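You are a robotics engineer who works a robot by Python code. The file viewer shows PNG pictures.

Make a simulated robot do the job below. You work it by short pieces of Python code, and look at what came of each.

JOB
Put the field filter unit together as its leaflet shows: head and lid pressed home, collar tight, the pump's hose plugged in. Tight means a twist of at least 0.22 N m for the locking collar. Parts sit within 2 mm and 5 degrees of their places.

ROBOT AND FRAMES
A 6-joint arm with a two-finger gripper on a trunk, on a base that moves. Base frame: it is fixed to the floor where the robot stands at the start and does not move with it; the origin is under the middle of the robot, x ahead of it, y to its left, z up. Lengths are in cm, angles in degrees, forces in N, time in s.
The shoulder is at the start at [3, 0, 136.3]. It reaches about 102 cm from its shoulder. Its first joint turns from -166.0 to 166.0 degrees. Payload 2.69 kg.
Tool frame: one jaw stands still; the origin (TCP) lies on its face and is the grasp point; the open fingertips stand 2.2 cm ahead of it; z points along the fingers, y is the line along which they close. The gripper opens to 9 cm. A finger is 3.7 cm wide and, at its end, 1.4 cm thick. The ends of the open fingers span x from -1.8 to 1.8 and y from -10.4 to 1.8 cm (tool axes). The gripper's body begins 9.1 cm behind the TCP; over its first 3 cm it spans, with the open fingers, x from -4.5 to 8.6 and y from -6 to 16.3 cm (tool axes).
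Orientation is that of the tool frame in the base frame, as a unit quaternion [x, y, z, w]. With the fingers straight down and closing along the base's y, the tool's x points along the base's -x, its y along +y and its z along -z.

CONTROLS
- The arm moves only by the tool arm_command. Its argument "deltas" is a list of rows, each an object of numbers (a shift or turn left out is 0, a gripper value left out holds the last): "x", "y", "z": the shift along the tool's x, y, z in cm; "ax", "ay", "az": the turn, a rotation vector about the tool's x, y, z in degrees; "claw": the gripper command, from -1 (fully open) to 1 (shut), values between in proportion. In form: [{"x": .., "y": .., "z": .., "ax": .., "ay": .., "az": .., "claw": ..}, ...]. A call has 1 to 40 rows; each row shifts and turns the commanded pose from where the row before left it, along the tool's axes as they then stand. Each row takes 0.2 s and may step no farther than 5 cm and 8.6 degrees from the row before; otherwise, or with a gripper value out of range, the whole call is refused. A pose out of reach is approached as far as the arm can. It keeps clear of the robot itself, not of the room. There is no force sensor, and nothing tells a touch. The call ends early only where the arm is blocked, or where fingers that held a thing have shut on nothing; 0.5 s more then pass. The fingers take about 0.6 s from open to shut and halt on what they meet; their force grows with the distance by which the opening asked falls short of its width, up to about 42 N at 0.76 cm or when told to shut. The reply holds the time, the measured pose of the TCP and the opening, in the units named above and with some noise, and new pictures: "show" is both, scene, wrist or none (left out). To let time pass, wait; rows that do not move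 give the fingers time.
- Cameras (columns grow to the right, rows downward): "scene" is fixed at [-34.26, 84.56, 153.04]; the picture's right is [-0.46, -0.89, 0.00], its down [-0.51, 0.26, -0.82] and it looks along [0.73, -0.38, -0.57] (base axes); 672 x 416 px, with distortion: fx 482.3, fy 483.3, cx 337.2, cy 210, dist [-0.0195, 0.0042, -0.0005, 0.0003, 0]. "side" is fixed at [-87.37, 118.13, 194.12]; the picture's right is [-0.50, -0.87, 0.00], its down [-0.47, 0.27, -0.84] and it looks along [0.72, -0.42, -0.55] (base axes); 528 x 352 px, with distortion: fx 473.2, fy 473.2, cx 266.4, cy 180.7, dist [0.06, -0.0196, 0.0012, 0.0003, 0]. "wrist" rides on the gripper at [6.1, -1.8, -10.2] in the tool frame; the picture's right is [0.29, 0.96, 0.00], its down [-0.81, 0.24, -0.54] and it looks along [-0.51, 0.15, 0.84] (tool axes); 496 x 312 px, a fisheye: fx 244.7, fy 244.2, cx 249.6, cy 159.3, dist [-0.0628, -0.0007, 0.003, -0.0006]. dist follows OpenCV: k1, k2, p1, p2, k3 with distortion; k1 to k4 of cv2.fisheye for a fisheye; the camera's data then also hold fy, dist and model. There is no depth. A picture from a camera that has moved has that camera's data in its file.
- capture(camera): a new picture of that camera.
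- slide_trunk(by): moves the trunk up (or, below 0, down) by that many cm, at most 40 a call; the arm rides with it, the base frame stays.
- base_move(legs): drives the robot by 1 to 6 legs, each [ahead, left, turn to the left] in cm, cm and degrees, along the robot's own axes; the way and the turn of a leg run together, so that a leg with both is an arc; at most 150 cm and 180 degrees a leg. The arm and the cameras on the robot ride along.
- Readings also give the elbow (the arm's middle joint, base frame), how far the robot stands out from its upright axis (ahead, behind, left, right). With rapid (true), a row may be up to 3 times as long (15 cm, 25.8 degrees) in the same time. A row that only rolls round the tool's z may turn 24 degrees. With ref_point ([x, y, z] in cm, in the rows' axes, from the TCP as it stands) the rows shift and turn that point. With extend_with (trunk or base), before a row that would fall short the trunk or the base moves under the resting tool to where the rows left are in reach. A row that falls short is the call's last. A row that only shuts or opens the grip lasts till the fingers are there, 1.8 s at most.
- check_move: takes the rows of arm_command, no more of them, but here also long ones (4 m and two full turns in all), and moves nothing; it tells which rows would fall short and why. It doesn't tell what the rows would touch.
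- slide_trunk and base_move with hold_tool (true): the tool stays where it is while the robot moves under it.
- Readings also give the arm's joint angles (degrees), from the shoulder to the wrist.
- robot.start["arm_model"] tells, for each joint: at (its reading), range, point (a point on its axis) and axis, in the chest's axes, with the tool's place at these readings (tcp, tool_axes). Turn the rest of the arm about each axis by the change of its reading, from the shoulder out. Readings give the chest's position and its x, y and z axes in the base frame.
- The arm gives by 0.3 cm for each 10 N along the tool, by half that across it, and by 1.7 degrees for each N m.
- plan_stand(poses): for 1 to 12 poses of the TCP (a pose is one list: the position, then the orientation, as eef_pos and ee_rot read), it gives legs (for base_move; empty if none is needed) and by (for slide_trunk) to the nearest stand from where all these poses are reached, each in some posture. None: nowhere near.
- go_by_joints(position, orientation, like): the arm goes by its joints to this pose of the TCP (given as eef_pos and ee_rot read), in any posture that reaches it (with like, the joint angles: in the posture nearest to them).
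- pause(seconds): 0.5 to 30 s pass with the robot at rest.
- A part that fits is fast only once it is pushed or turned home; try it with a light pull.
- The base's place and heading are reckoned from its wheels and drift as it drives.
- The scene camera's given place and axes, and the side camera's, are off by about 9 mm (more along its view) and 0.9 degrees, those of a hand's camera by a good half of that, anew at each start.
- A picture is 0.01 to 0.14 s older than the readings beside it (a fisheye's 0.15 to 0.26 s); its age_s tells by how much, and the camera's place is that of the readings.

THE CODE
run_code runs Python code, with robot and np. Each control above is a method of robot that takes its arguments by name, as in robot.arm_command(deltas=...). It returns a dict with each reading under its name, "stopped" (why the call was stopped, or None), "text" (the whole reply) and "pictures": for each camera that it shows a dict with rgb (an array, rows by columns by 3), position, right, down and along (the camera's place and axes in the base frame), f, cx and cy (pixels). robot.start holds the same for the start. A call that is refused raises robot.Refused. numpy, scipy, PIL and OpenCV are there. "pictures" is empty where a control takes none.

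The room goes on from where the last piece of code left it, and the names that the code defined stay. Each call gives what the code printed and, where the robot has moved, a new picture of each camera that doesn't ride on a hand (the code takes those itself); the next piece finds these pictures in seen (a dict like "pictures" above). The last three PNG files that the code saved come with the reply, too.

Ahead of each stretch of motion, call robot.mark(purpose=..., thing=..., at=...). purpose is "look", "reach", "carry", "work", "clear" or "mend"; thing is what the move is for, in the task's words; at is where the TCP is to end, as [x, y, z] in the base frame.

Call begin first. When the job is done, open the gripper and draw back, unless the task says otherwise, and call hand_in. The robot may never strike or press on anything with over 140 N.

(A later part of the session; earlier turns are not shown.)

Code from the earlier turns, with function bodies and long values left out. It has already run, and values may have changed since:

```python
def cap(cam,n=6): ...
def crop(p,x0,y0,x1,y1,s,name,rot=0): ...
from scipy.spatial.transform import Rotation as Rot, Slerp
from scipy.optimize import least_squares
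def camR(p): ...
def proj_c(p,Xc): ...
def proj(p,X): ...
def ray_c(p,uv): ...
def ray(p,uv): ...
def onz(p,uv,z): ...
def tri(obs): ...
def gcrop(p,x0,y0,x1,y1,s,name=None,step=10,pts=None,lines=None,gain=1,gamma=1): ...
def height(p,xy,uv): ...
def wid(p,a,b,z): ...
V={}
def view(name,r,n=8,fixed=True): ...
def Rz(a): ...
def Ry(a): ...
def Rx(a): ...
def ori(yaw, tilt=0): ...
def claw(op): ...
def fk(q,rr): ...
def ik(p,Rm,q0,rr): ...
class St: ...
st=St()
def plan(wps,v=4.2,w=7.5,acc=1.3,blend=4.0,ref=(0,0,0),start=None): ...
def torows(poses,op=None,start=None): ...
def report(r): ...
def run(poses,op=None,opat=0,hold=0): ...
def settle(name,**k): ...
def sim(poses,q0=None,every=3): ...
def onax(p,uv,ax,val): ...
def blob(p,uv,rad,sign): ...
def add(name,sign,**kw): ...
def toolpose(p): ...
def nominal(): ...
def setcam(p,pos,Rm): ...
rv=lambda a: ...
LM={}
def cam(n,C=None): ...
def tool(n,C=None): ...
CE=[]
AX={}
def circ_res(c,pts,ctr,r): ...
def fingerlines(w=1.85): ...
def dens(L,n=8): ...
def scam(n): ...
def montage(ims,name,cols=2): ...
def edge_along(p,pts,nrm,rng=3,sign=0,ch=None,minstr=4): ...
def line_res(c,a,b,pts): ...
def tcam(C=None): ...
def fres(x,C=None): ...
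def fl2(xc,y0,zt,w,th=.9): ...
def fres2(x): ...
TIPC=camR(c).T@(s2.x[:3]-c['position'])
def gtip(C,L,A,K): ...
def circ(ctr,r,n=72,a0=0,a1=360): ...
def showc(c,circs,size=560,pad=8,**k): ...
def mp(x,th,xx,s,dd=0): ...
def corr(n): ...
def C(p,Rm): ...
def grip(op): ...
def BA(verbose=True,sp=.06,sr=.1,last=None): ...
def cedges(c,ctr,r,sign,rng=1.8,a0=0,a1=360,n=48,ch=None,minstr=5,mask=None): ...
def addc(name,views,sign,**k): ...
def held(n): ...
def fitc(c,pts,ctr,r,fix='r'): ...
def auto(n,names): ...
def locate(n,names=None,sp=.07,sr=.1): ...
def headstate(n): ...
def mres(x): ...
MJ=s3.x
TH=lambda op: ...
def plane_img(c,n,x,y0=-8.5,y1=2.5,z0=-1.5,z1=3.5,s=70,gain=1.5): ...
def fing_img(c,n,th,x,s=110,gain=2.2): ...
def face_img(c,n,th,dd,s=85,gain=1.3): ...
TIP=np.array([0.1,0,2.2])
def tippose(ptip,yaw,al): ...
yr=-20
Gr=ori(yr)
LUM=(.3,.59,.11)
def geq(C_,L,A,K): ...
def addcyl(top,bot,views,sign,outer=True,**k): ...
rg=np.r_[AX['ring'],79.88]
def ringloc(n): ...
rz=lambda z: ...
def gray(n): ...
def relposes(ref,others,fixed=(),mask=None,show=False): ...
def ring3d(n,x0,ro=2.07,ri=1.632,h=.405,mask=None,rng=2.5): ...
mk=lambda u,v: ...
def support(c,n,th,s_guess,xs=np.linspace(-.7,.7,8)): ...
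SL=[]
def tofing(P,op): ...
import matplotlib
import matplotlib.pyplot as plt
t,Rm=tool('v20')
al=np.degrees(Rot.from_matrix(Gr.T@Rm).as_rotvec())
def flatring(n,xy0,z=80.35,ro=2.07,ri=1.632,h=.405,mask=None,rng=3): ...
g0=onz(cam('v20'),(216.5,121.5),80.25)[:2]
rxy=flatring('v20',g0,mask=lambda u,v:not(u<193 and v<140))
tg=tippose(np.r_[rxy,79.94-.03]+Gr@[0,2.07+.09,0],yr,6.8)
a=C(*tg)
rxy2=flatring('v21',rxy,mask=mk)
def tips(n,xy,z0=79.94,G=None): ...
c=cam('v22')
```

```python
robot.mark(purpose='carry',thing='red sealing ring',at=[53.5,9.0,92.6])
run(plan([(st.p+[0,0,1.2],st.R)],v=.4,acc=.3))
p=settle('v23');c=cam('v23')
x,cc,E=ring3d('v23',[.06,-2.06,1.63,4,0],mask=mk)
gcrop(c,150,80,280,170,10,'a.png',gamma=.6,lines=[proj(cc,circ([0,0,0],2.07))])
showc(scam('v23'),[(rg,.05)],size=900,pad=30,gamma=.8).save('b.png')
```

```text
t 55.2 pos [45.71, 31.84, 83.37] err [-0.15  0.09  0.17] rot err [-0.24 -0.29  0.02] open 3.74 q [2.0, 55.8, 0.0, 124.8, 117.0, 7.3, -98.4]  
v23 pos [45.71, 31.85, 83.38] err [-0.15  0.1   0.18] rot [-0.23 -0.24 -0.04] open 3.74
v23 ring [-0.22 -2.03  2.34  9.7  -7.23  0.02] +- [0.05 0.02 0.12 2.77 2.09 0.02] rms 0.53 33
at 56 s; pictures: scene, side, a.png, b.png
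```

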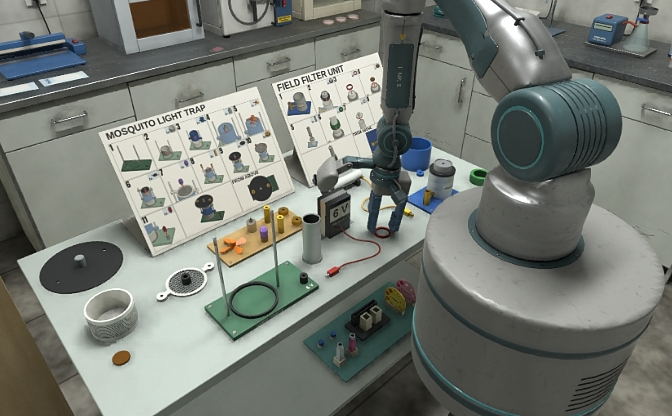

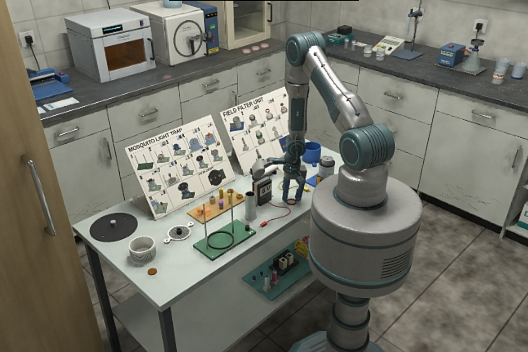

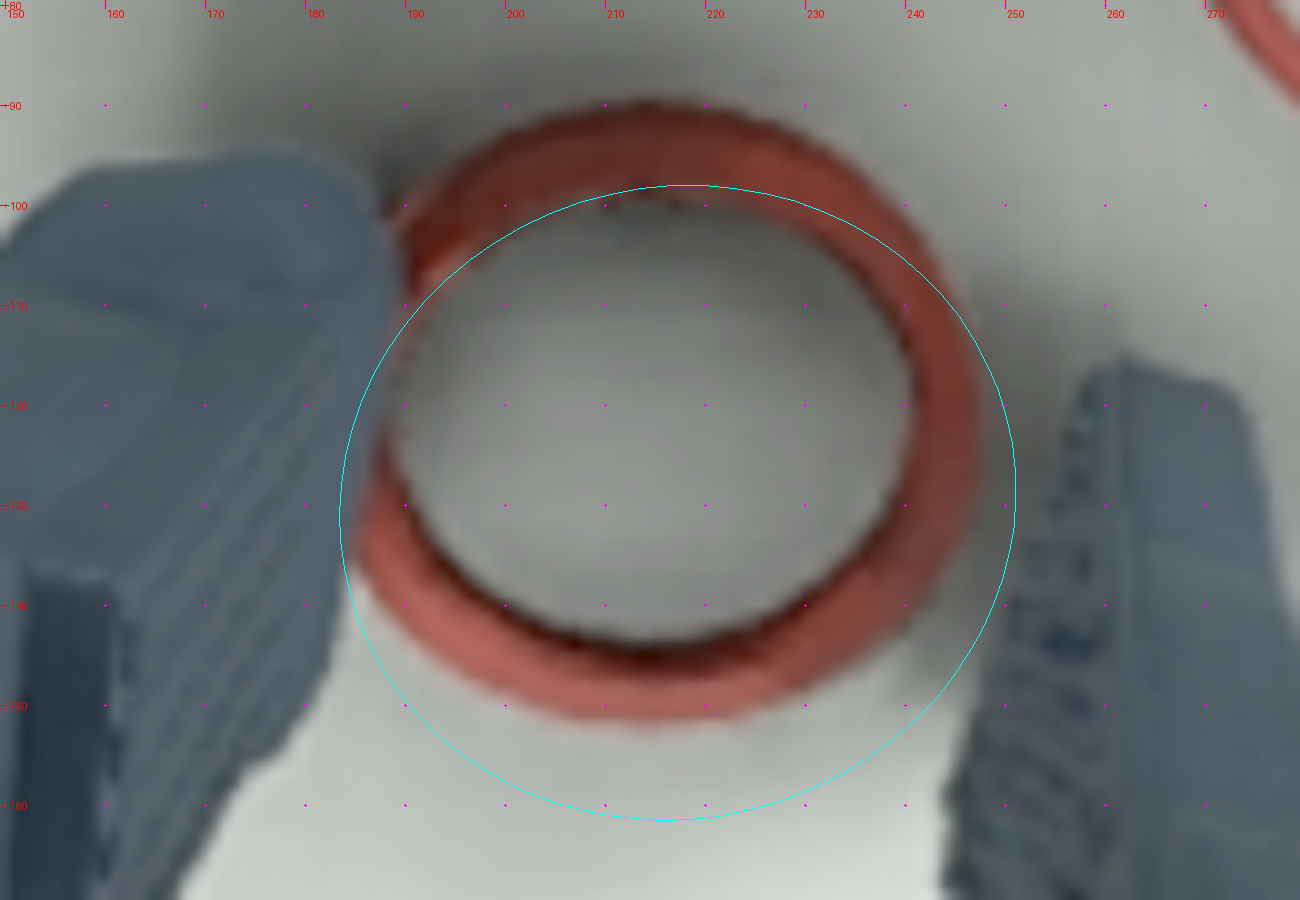

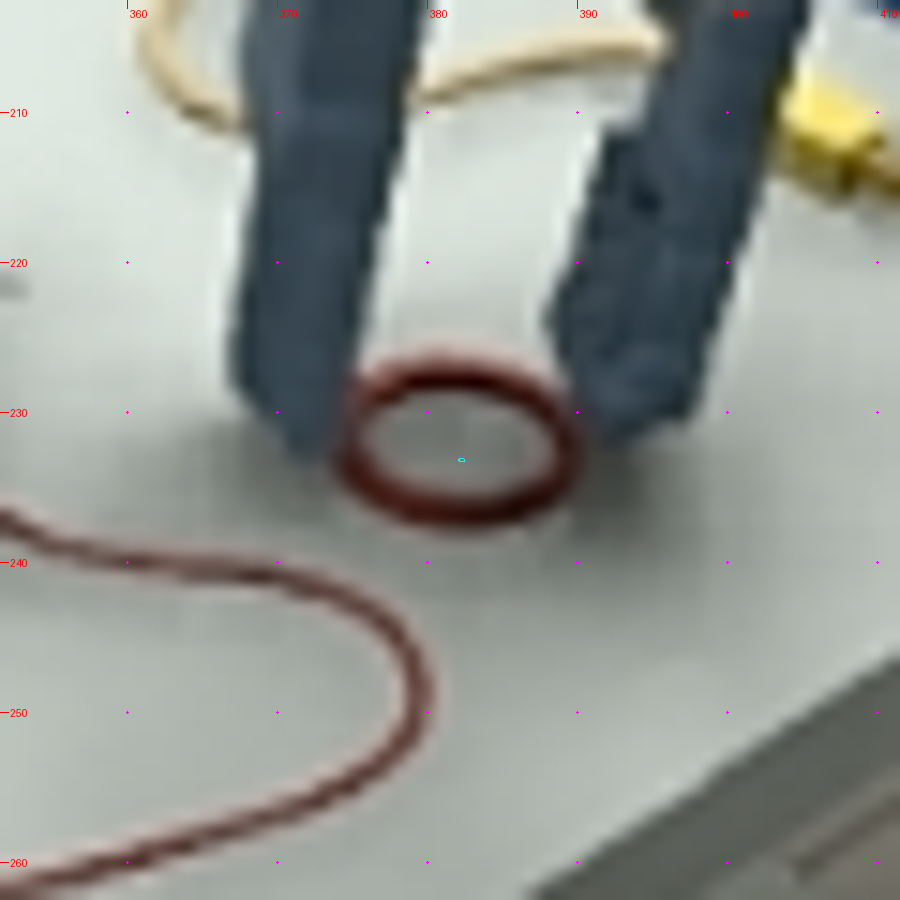

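```python
relposes('v18',['v16','v23'],fixed=['v16'])
rxy=flatring('v23',onz(cam('v23'),(214.5,121.5),80.25)[:2],mask=lambda u,v:not(u<193 and v<140));tips('v23',rxy);corr('v23')
A0,A1=LM['corner'],LM['cornerL'];ed=(A1-A0)[:2];ed/=np.linalg.norm(ed);en=np.array([ed[1],-ed[0]]);print(ed,en,en@A0[:2],(rxy-A0[:2])@ed,(rxy-A0[:2])@en)
for n in ['v3','v9','v15','v16','v18','v23','S','v4','v5','v6']:
    c=cam(n);out=[]
    for s0 in (15,30,40,45,50,60,80,100,110):
        X=np.array([np.r_[A0[:2]+ed*s_,79.9] for s_ in np.linspace(s0-2,s0+2,5)]);q=proj(c,X)
        if q.min()<4 or q[:,0].max()>c['rgb'].shape[1]-5 or q[:,1].max()>c['rgb'].shape[0]-5:continue
        N=proj(c,X+np.r_[en*.1,0])-q;N/=np.linalg.norm(N,axis=1)[:,None];e,ok=edge_along(c,q,N,4,1,LUM,10)
        if ok.sum()>2:out.append((s0,round(float(np.median((np.atleast_2d(onz(c,e[ok],79.92))[:,:2]-A0[:2])@en)),2)))
    print(n,'cam at %.1f'%((c['position'][:2]-A0[:2])@en),out)
for yaw in (-45,-55,-65):
    G=ori(yaw);dv=-(G@[0,1,0])[:2];L=((rxy-A0[:2])@en-1.1)/(-dv@en);e=rxy+dv*L
    pl=plan([tippose(np.r_[rxy,81]+G@[0,2.3,0],yaw,5),tippose(np.r_[e,80]+G@[0,2.1,0],yaw,5),tippose(np.r_[e,80]+G@[0,2.1,0],yaw,12.5)],v=2,blend=0)
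    print(yaw,e,L);sim(pl,every=4);print(robot.check_move(deltas=torows(pl))['text'])
```

```text
points 59 median res 0.24933141121294966
v23 flat [45.11 30.03] rms 0.34 115
v23 tilt [-6.83  0.08  0.31] fixed tip [ 0.05  2.26 -1.22] moving centre [ 0.08 -2.5  -1.99] cmd-true [ 0.03 -0.15 -0.14]
cmd-true [ 0.03 -0.15 -0.14] [ 0.19 -0.09 -0.03]
[-0.2665  0.9638] [0.9638 0.2665] 43.265919524825115 46.548077022802524 8.2135336728279
v3 cam at 7.0 [(60, 0.01), (80, 0.01), (100, -0.0), (110, -0.03)]
v9 cam at 4.1 [(15, 0.01), (30, 0.04)]
v15 cam at 5.4 [(15, 0.01)]
v16 cam at 2.3 [(30, 0.05), (40, 0.06)]
v18 cam at 2.3 [(40, 0.1)]
v23 cam at 2.4 [(30, 0.07), (40, 0.06)]
S cam at -53.4 [(15, -0.11), (30, -0.08), (40, -0.09), (45, -0.08), (50, -0.1), (60, -0.07), (80, -0.06), (100, -0.06)]
v4 cam at 5.2 [(100, -0.03), (110, -0.02)]
v5 cam at 4.3 [(110, 0.01)]
v6 cam at 4.4 [(110, 0.03)]
-45 [39.3266 24.2477] 8.1768290575725
0 [46.  31.7 83.2] [  2.  57. 124. 112.   7. -90.] 0.0
4 [45.3 30.1 83. ] [   3.   57.  125.  144.    6. -102.] 0.0
8 [40.6 25.4 82.2] [  14.   58.  132.  151.   18. -121.] 0.0
9 [40.5 25.3 82.1] [  16.   59.  133.  148.   21. -119.] 0.0
every row is in reach
-55 [38.9251 25.6999] 7.548518917638372
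0 [45.9 31.7 83.2] [  2.  57. 124. 112.   7. -90.] 0.0
4 [46.8 31.2 83.2] [  1.  57. 123. 139.   5. -87.] 0.0
8 [41.1 27.1 82.3] [   8.   58.  131.  164.   13. -117.] 0.0
10 [40.3 26.5 82.1] [  13.   59.  135.  157.   24. -115.] 0.0
every row is in reach
-65 [38.5709 26.9811] 7.213413838236643
0 [45.9 31.7 83.2] [  2.  57. 124. 112.   7. -91.] 0.0
4 [46.7 31.1 83.2] [  2.  57. 123. 140.   6. -88.] 0.0
8 [42.8 28.8 82.6] [   4.   57.  129.  167.   11. -106.] 0.0
11 [40.1 27.6 82.1] [  10.   59.  136.  164.   27. -109.] 0.0
every row is in reach
at 56 s; pictures: scene, side
```

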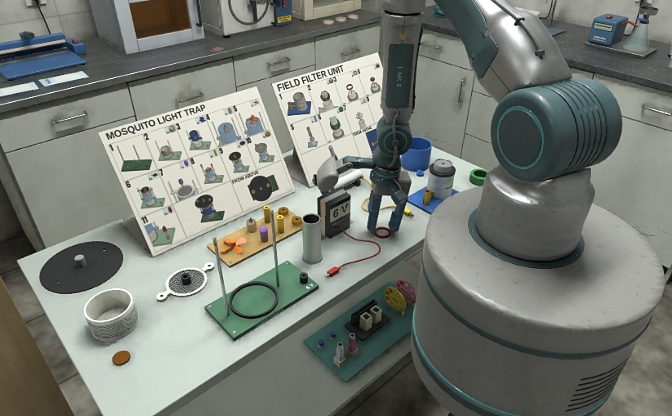

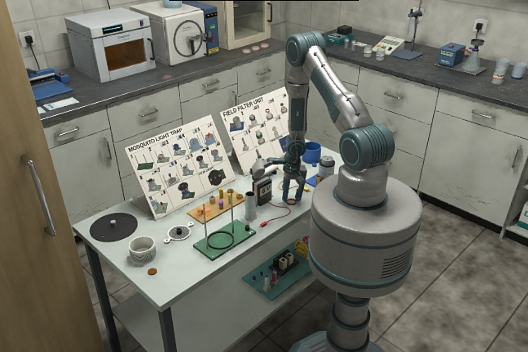

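```python
print('cable',np.round(onz(cam('v16'),[(262,50),(275,82),(300,98),(325,118)],80.1),1))
yr=-52;Gr=ori(yr);dv=-(Gr@[0,1,0])
edist=lambda xy:(np.array(xy)[:2]-A0[:2])@en-.04
L=(edist(rxy)-2.4)/(-dv[:2]@en);r0=np.r_[rxy,79.94]
robot.mark(purpose='mend',thing='red sealing ring',at=[40.3,26.2,82.2])
pl=plan([C(*tippose(r0+Gr@[0,2.35,0]+[0,0,1.0],yr,5.5)),C(*tippose(r0+Gr@[0,2.35,0]+[0,0,.17],yr,5.5))],v=1.0,w=8,acc=.7,blend=.2,ref=(0,-2.3,2.2))
pl+=plan([C(*tippose(r0+dv*L+Gr@[0,2.09,0]+[0,0,.17],yr,5.5))],v=.8,acc=.3,start=pl[-1])
print(robot.check_move(deltas=torows(pl))['text'])
run(pl,op=4.55)
p=settle('v24');c=cam('v24');gcrop(c,0,0,496,312,3,'a.png',step=20,lines=[proj(c,np.array([np.r_[A0[:2]+ed*s_+en*.04,79.92] for s_ in range(10,70)]))])
showc(scam('v24'),[(r0+dv*L,.05)],size=900,pad=35,gamma=.8).save('b.png')
```

```text
cable [[41.1 33.4 80.1]
 [43.2 34.1 80.1]
 [44.5 35.8 80.1]
 [46.1 37.8 80.1]]
every row is in reach
t 60.3 pos [41.51, 27.11, 82.37] err [-0.24 -0.    0.21] rot err [ 0.   -0.    0.14] open 4.51 q [7.9, 57.3, 0.0, 131.3, 162.4, 13.4, -118.4]  
v24 pos [41.52, 27.11, 82.38] err [-0.23 -0.    0.22] rot [-0.01 -0.08  0.23] open 4.51
at 61 s; pictures: scene, side, a.png, b.png
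```

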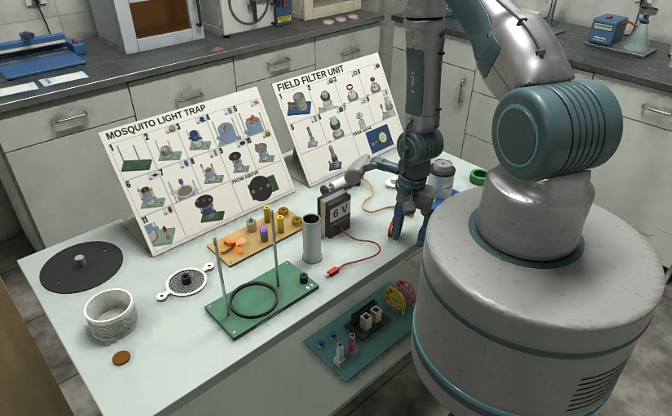

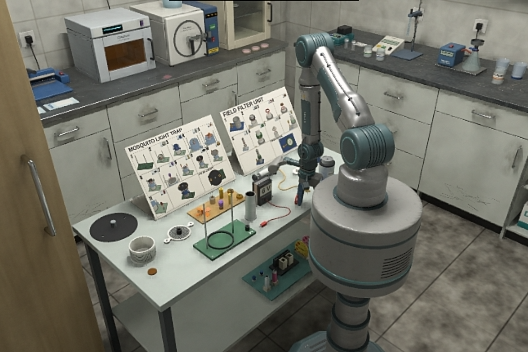

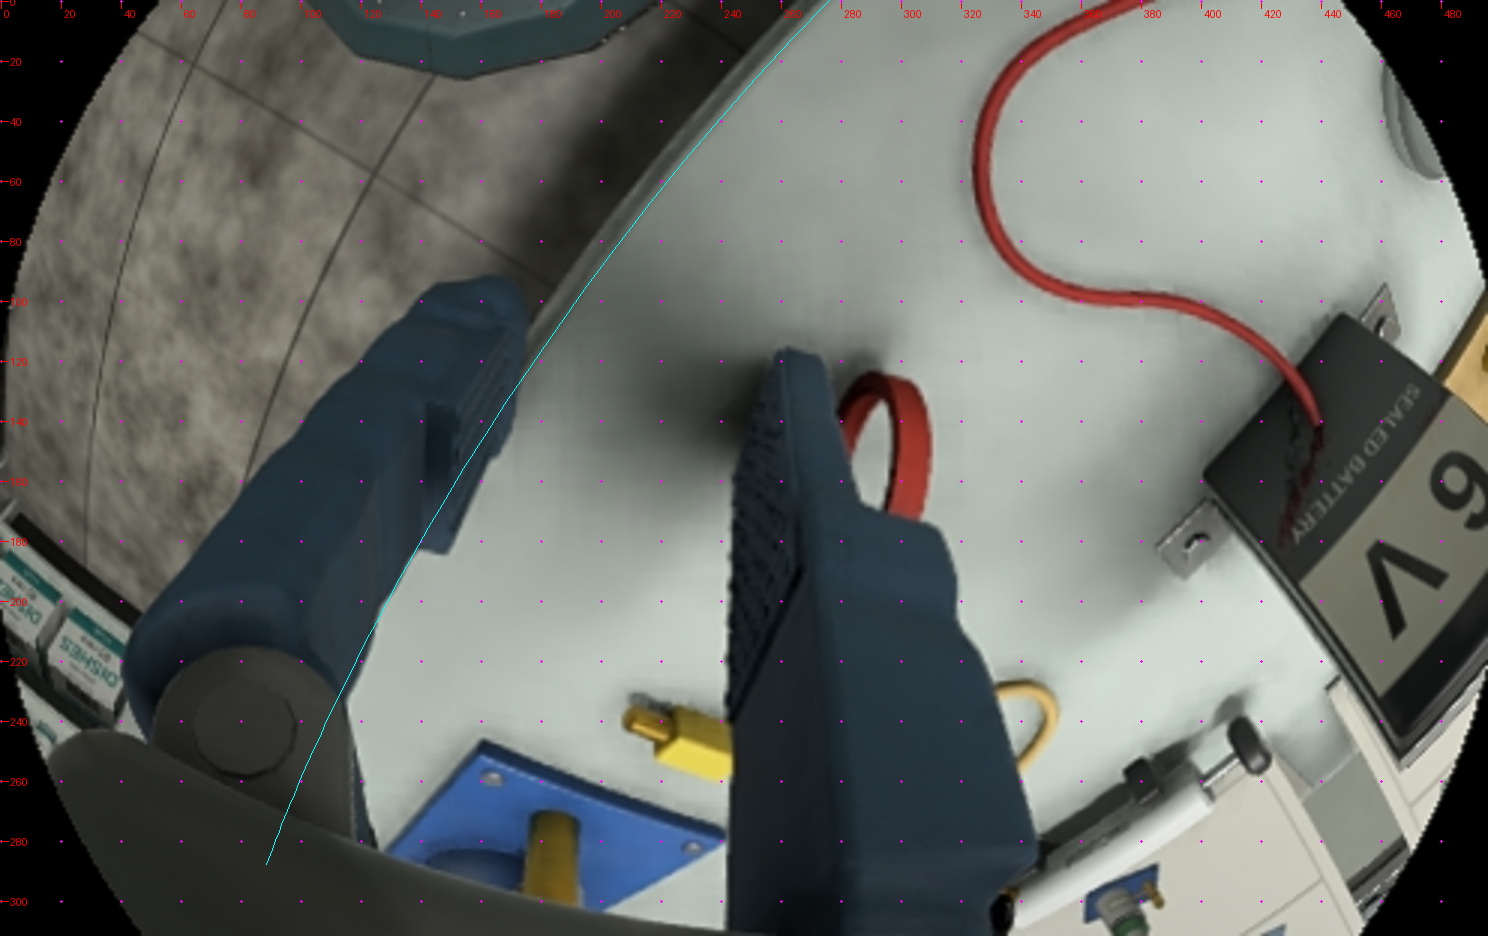

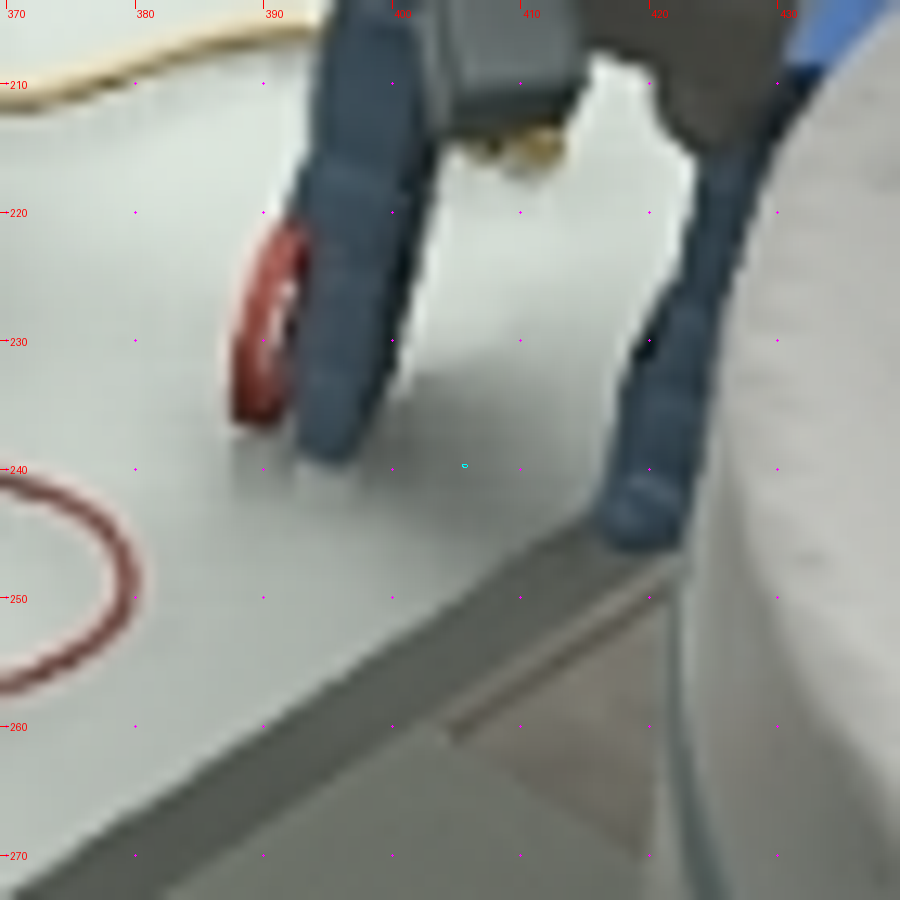

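```python
add('bLN',1,v24=(163.7,259,0));add('bLF',1,v24=(231,282,0))
t,Rm=locate('v24');print('tip',t+Rm@TIP,edist(t+Rm@TIP))
c=cam('v24');sc=scam('v24')
montage([gcrop(c,255,105,330,185,11,gamma=.7),gcrop(sc,380,212,408,242,29,gamma=.8,step=5)],'a.png')
d=V['v24']['D'];gcrop(d,285,180,320,215,24,'b.png',step=5)
```

```text
v24 loc [ 0.07  0.02  0.05 -0.02 -0.03  0.03] res [('bLN', [0.3, -0.0]), ('bLF', [-0.0, 0.4])]
tip [41.7439 27.3826 80.1925] 4.225291934944837
at 61 s; pictures: a.png, b.png
```

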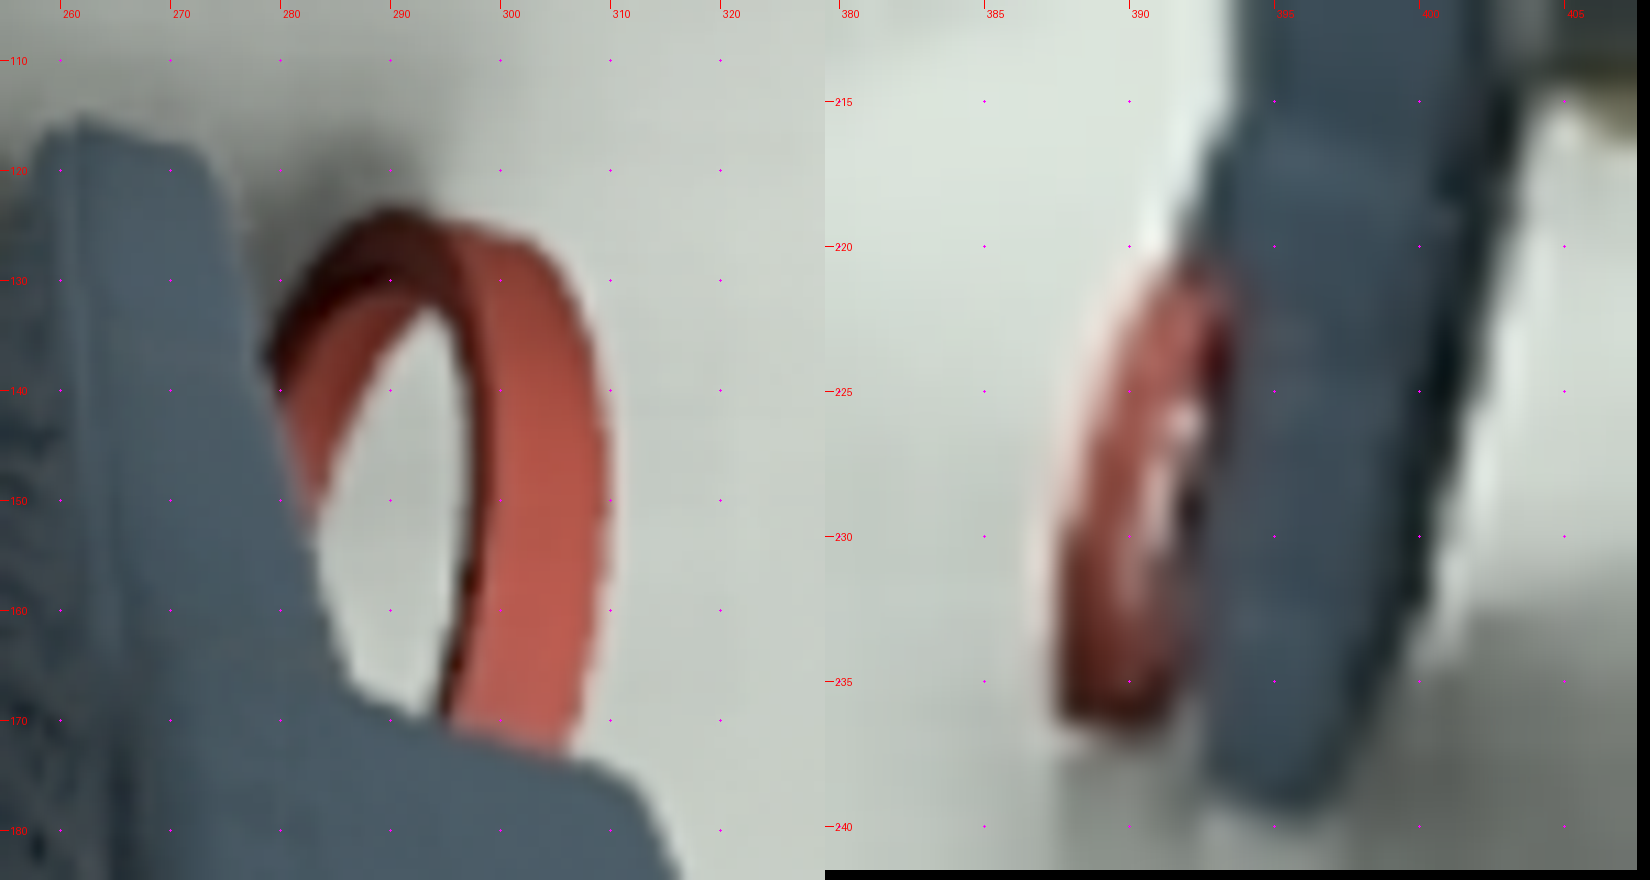

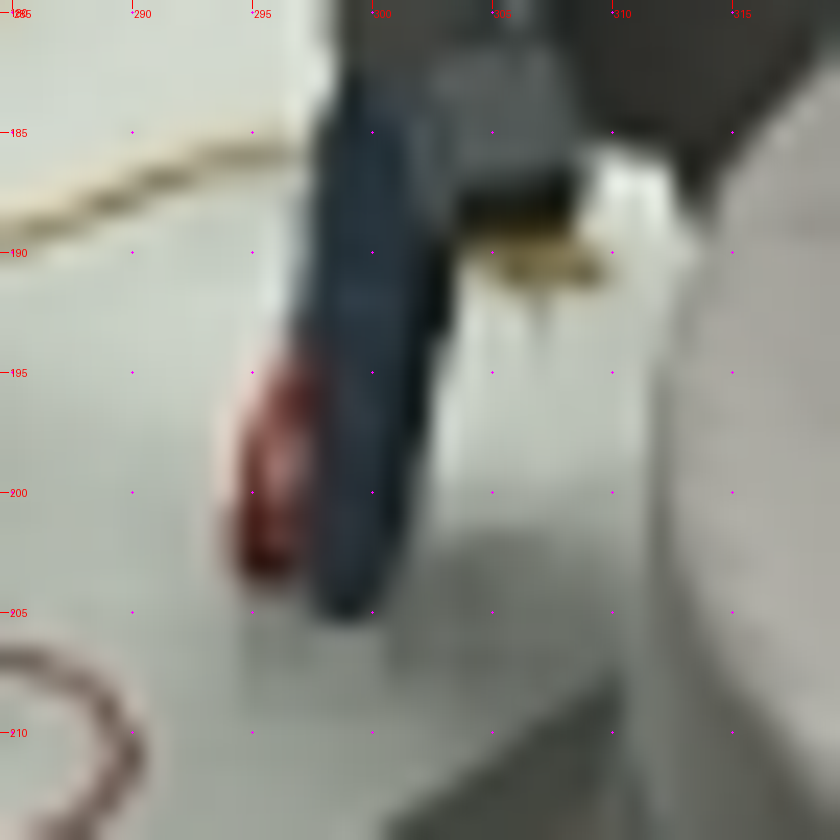

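```python
from scipy.spatial import cKDTree
def standR(x):  # x: base y, base x (level frame at fixed tip), yaw, lean ; returns centre, axes (u along, w up, n normal)
    Rr=Rz(yr+x[2]);u=Rr@[1,0,0];n0=Rr@[0,1,0];a=np.radians(x[3]);w=np.array([0,0,np.cos(a)])-n0*np.sin(a);n=n0*np.cos(a)+np.array([0,0,np.sin(a)])
    return np.r_[x[:2],x[4]]+w*2.07,u,w,n
def stc(x,r_,dn,a0=0,a1=360,N=720):
    c_,u,w,n=standR(x);a=np.radians(np.linspace(a0,a1,N))[:,None];return c_+n*dn+r_*(np.cos(a)*u+np.sin(a)*w)
obs=[(c,2.07,0,[(279.5,135),(283,128.7),(287,124.7),(291,123.4),(295,126),(298,135),(299.3,150),(298,162),(295.7,169)]),
(c,2.07,.405,[(303,127),(306,131),(309,140),(310,150),(308.7,162),(306,172)]),
(c,1.632,0,[(281,140),(285,134),(290,131),(295.5,135),(297.3,150),(296,162)]),
(c,1.632,.405,[(284,149),(287,141),(291,134.5)]),
(sc,2.07,.405,[(387.3,234),(387.5,230),(388.3,226),(390,222.3),(388,236.4)]),(sc,2.07,0,[(390,236.8),(392,235)])]
def f(x): return np.concatenate([cKDTree(proj(cc,stc(x,r_,dn,N=3000))).query(np.array(pts))[0] for cc,r_,dn,pts in obs]+[[(x[4]-79.94)*10]])
b0=(t+Rm@TIP)+Gr@[0,2.1,0]
s=least_squares(f,[b0[0],b0[1],0,4,79.94],diff_step=None,x_scale=[.1,.1,2,2,.1],jac='3-point');SR=s.x;print(s.x,np.round(s.fun,1),np.sqrt(np.diag(np.linalg.inv(s.jac.T@s.jac)))*.4)
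c_,u,w,n=standR(SR);print('in tool: base',Rm.T@(c_-w*2.07-t),'centre',Rm.T@(c_-t),'top',Rm.T@(c_+w*2.07-t),'edge dist',edist(SR[:2]))
LL=[stc(SR,r_,dn,N=90) for r_ in (2.07,1.632) for dn in (0,.405)]
montage([gcrop(c,255,105,330,185,11,gamma=.7,lines=[proj(c,l) for l in LL]),gcrop(sc,380,212,408,242,29,gamma=.8,step=5,lines=[proj(sc,l) for l in LL[:2]]+[proj(sc,t+dens(L_)@Rm.T) for L_ in fl2(.1,0,2.2,1.48)])],'a.png')
```

```text
[43.1738 28.436   2.4234 -0.1558 79.9574] [0.5 0.5 0.2 0.3 1.1 1.8 1.4 1.5 2.3 0.2 0.7 1.4 1.9 1.6 1.  0.2 0.4 0.3
 0.7 0.3 0.2 0.1 0.  0.3 0.4 0.7 0.9 0.5 0.  0.2 0.5 0.2] [0.0237 0.0144 0.6248 0.2486 0.0371]
in tool: base [0.0442 1.7428 2.6112] centre [0.0454 1.9552 0.5521] top [ 0.0467  2.1675 -1.507 ] edge dist 5.884159225128208
at 61 s; pictures: a.png
```

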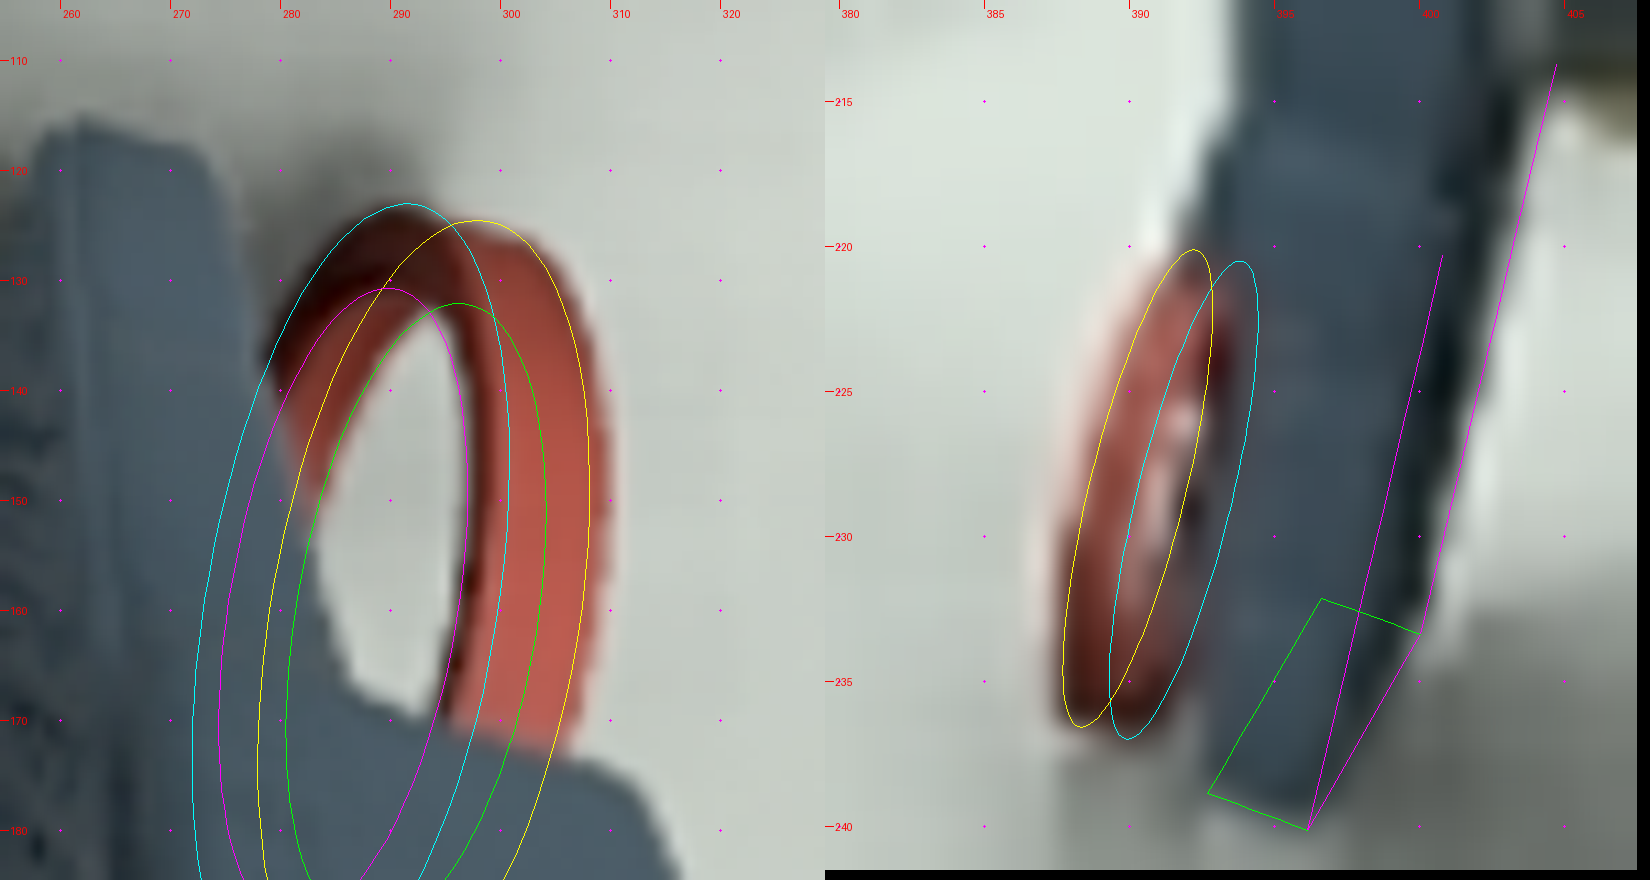

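```python
TZ=79.85
c_,u,w,n=standR(SR);rc=np.r_[(c_+n*.2)[:2],TZ+2.07];ya=yr+SR[2]-90
Rg=ori(ya,-5);RH=np.array([-.95,-2.07,.75])
tg=rc-Rg@(RH+[0,-.5,0])
robot.mark(purpose='mend',thing='red sealing ring',at=(rc-Rg@RH).tolist())
corr('v24')
p1=st.p+st.R@[0,-.9,-1.0];p2=np.r_[(st.p+st.R@[0,-1.0,-5])[:2],87.8]
pl=plan([(p1,st.R),(p2,st.R),C(tg+[0,0,4.8],Rg)],v=2.2,w=8,acc=.6,blend=.7)
sim(pl);print(robot.check_move(deltas=torows(pl))['text'])
```

```text
cmd-true [ 0.12 -0.06 -0.22] [ 0.02  0.07 -0.21]
0 [41.6 27.  82.4] [   8.   58.  130.  160.   13. -117.] 0.0
3 [40.7 26.3 86.5] [  10.   51.  135.  155.   10. -113.] 0.0
6 [41.6 26.4 87.7] [  9.  49. 134. 148.   8. -87.] 0.0
9 [43.  26.6 87.6] [  8.  49. 132. 140.   6. -56.] 0.0
12 [44.3 26.9 87.5] [  8.  50. 130. 125.   5. -18.] 0.0
15 [45.5 27.1 87.3] [  7.  50. 127. 103.   4.  25.] 0.0
17 [45.8 27.1 87.3] [  7.  50. 127.  97.   4.  36.] 0.0
every row is in reach
at 61 s; pictures: scene, side
```

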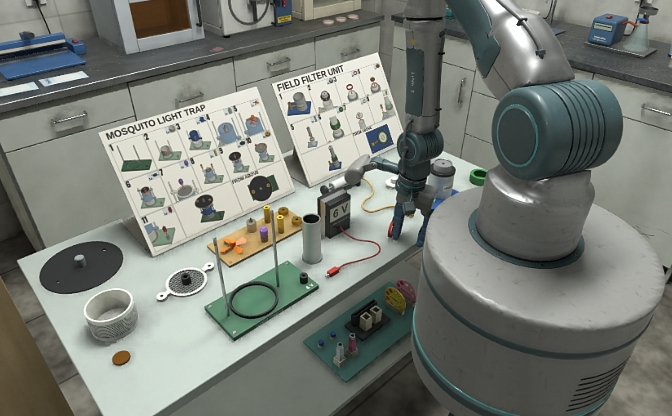

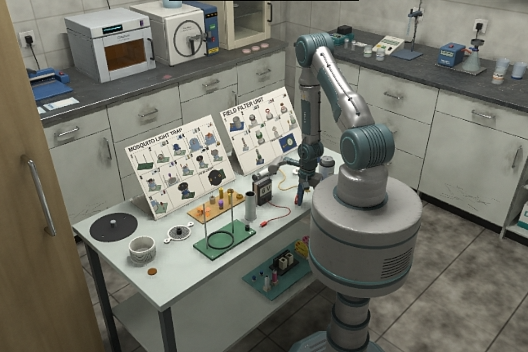

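```python
run(pl,op=5.2,opat=5)
p=settle('v25');c=cam('v25');LL=[stc(SR,r_,dn,N=90)-[0,0,.1] for r_ in (2.07,) for dn in (-.05,.45)]
gcrop(c,0,0,496,312,3,'a.png',step=20,lines=[proj(c,l) for l in LL],pts=proj(c,np.array(list(LM.values()))))
showc(scam('v25'),[(rc,.05)],size=900,pad=35,gamma=.8).save('b.png')
```

```text
t 65.4 pos [45.53, 27.31, 87.45] err [-0.25  0.18  0.12] rot err [-0.42  0.02 -0.05] open 5.25 q [6.7, 49.4, 0.0, 128.3, 110.7, 3.6, 22.9]  
v25 pos [45.53, 27.3, 87.45] err [-0.25  0.17  0.12] rot [-0.19 -0.07 -0.04] open 5.25
at 66 s; pictures: scene, side, a.png, b.png
```

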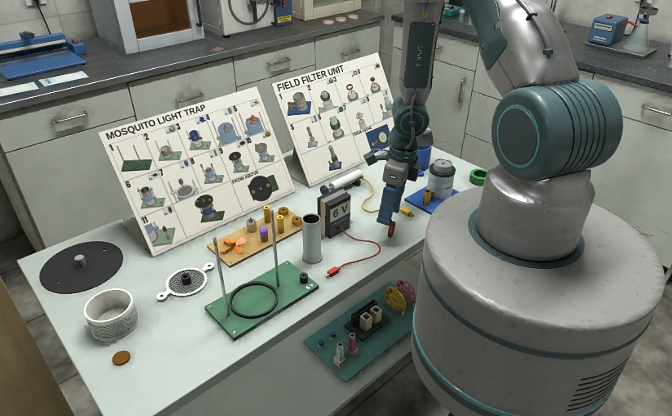

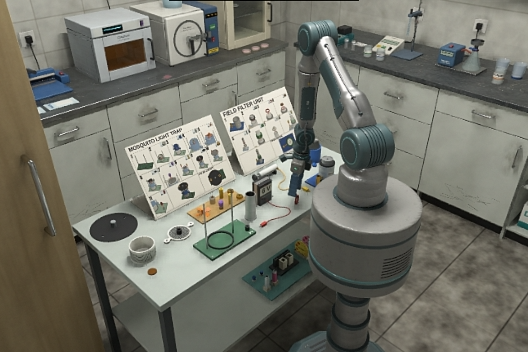

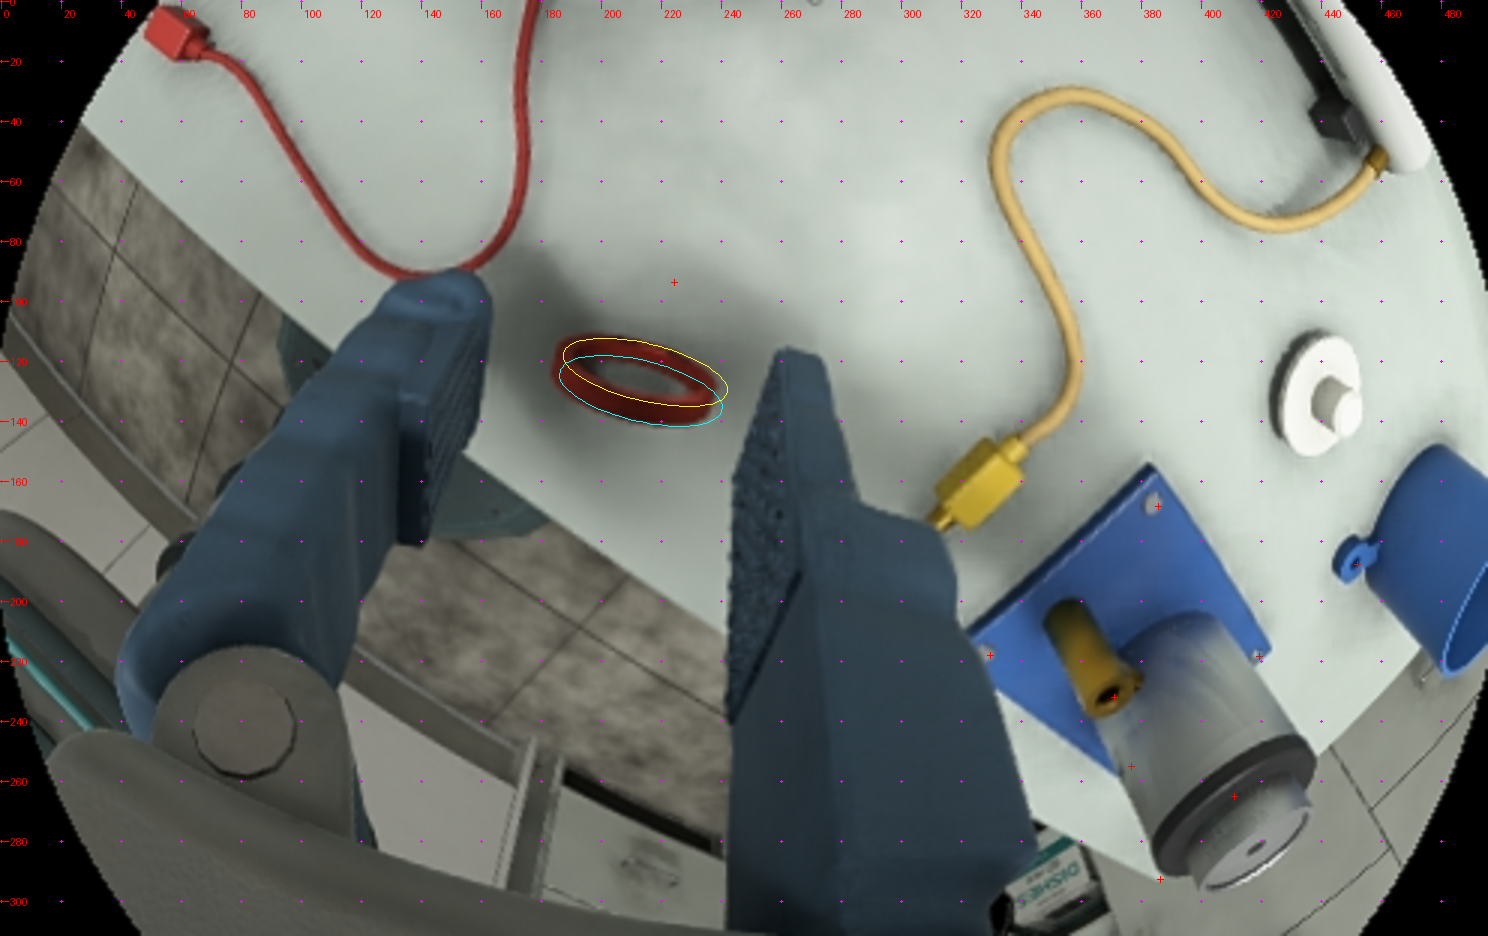

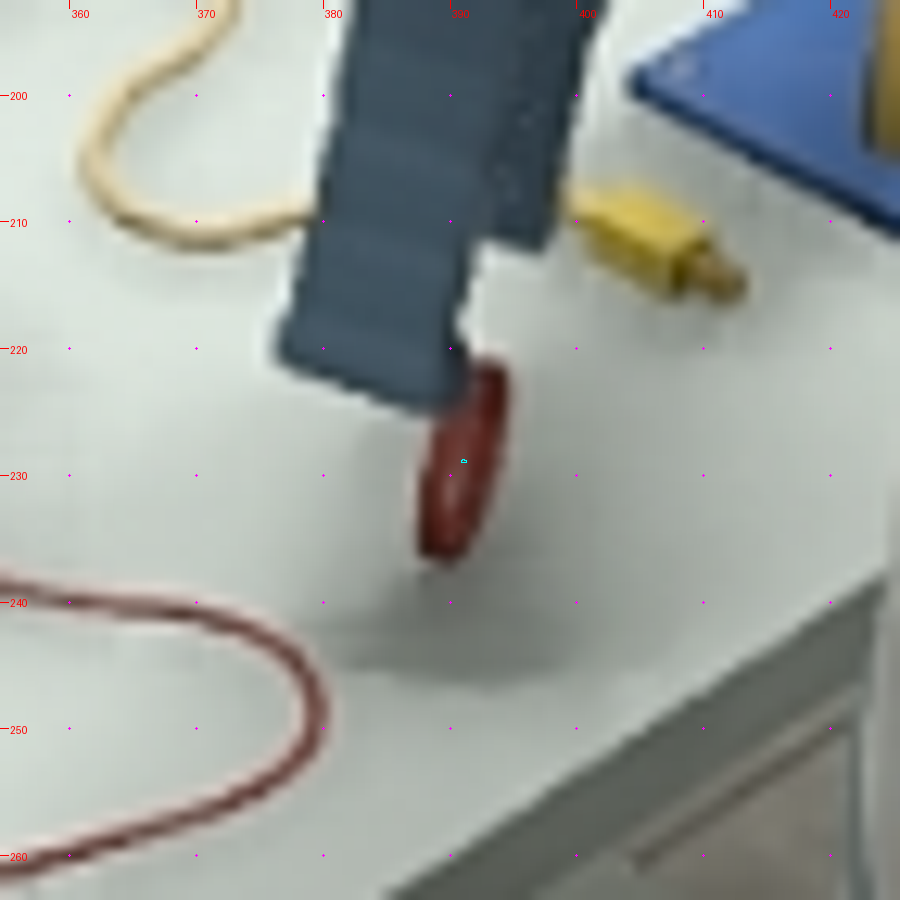

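```python
add('bLF',1,v25=(384,167.5,0));add('bLN',1,v25=(328.3,217.3,0));add('bRF',1,v25=(418.5,218.3,0));add('ear',-1,v25=(451.5,187.3,0));add('port',1,v25=(370,231.7,0))
add('hh',-1,v25=(418.6,282.7,3.5),v15=(187.5,114.4,6.5),v14=(209.1,134.8,0));auto('v14',['bLN','bRN','bLF','ear'])
CE[:]=[o for o in CE if o[1] not in('v17','v18')]
Ls=BA(False,last=['v14','v15','v24','v25']);print(LM['hh'],Ls['hh']);c=tcam();print('pad tip by camera',c['position']+camR(c)@TIPC)
gcrop(cam('v25'),175,100,250,150,20,'a.png',gamma=.6,step=5)
```

```text
v14 5 rms 0.06 [] [-0.   -0.01 -0.02 -0.02 -0.02 -0.01]
v15 8 rms 0.15 [] [ 0.06 -0.04 -0.    0.   -0.01 -0.07]
v24 2 rms 0.17 [] [ 0.04  0.02  0.02 -0.01 -0.02  0.03]
v25 6 rms 0.17 [] [ 0.02 -0.03  0.03 -0.03 -0.    0.01]
he [ 0.3  -0.13 -0.6   0.34 -0.09  0.04] +- [0.04 0.04 0.11 0.08 0.06 0.05]
fin [52.71  7.13] z 87.86 r 3.096 +- [0.04 0.04] 0.12 0.011
rob [44.99 29.94] z 79.92 r 2.072 +- [0.04 0.03] 0.12 0.009
rot [44.99 29.94] z 80.33 r 2.071 +- [0.04 0.03] 0.12 0.009
rit [44.99 29.94] z 80.33 r 1.632 +- [0.04 0.03] 0.12 0.009
rib [44.99 29.94] z 79.92 r 1.632 +- [0.04 0.03] 0.12 0.009
[52.6519  7.1386 90.1468] [0.0458 0.0476 0.1251]
pad tip by camera [-0.0023  0.0639  2.2772]
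at 66 s; pictures: a.png
```

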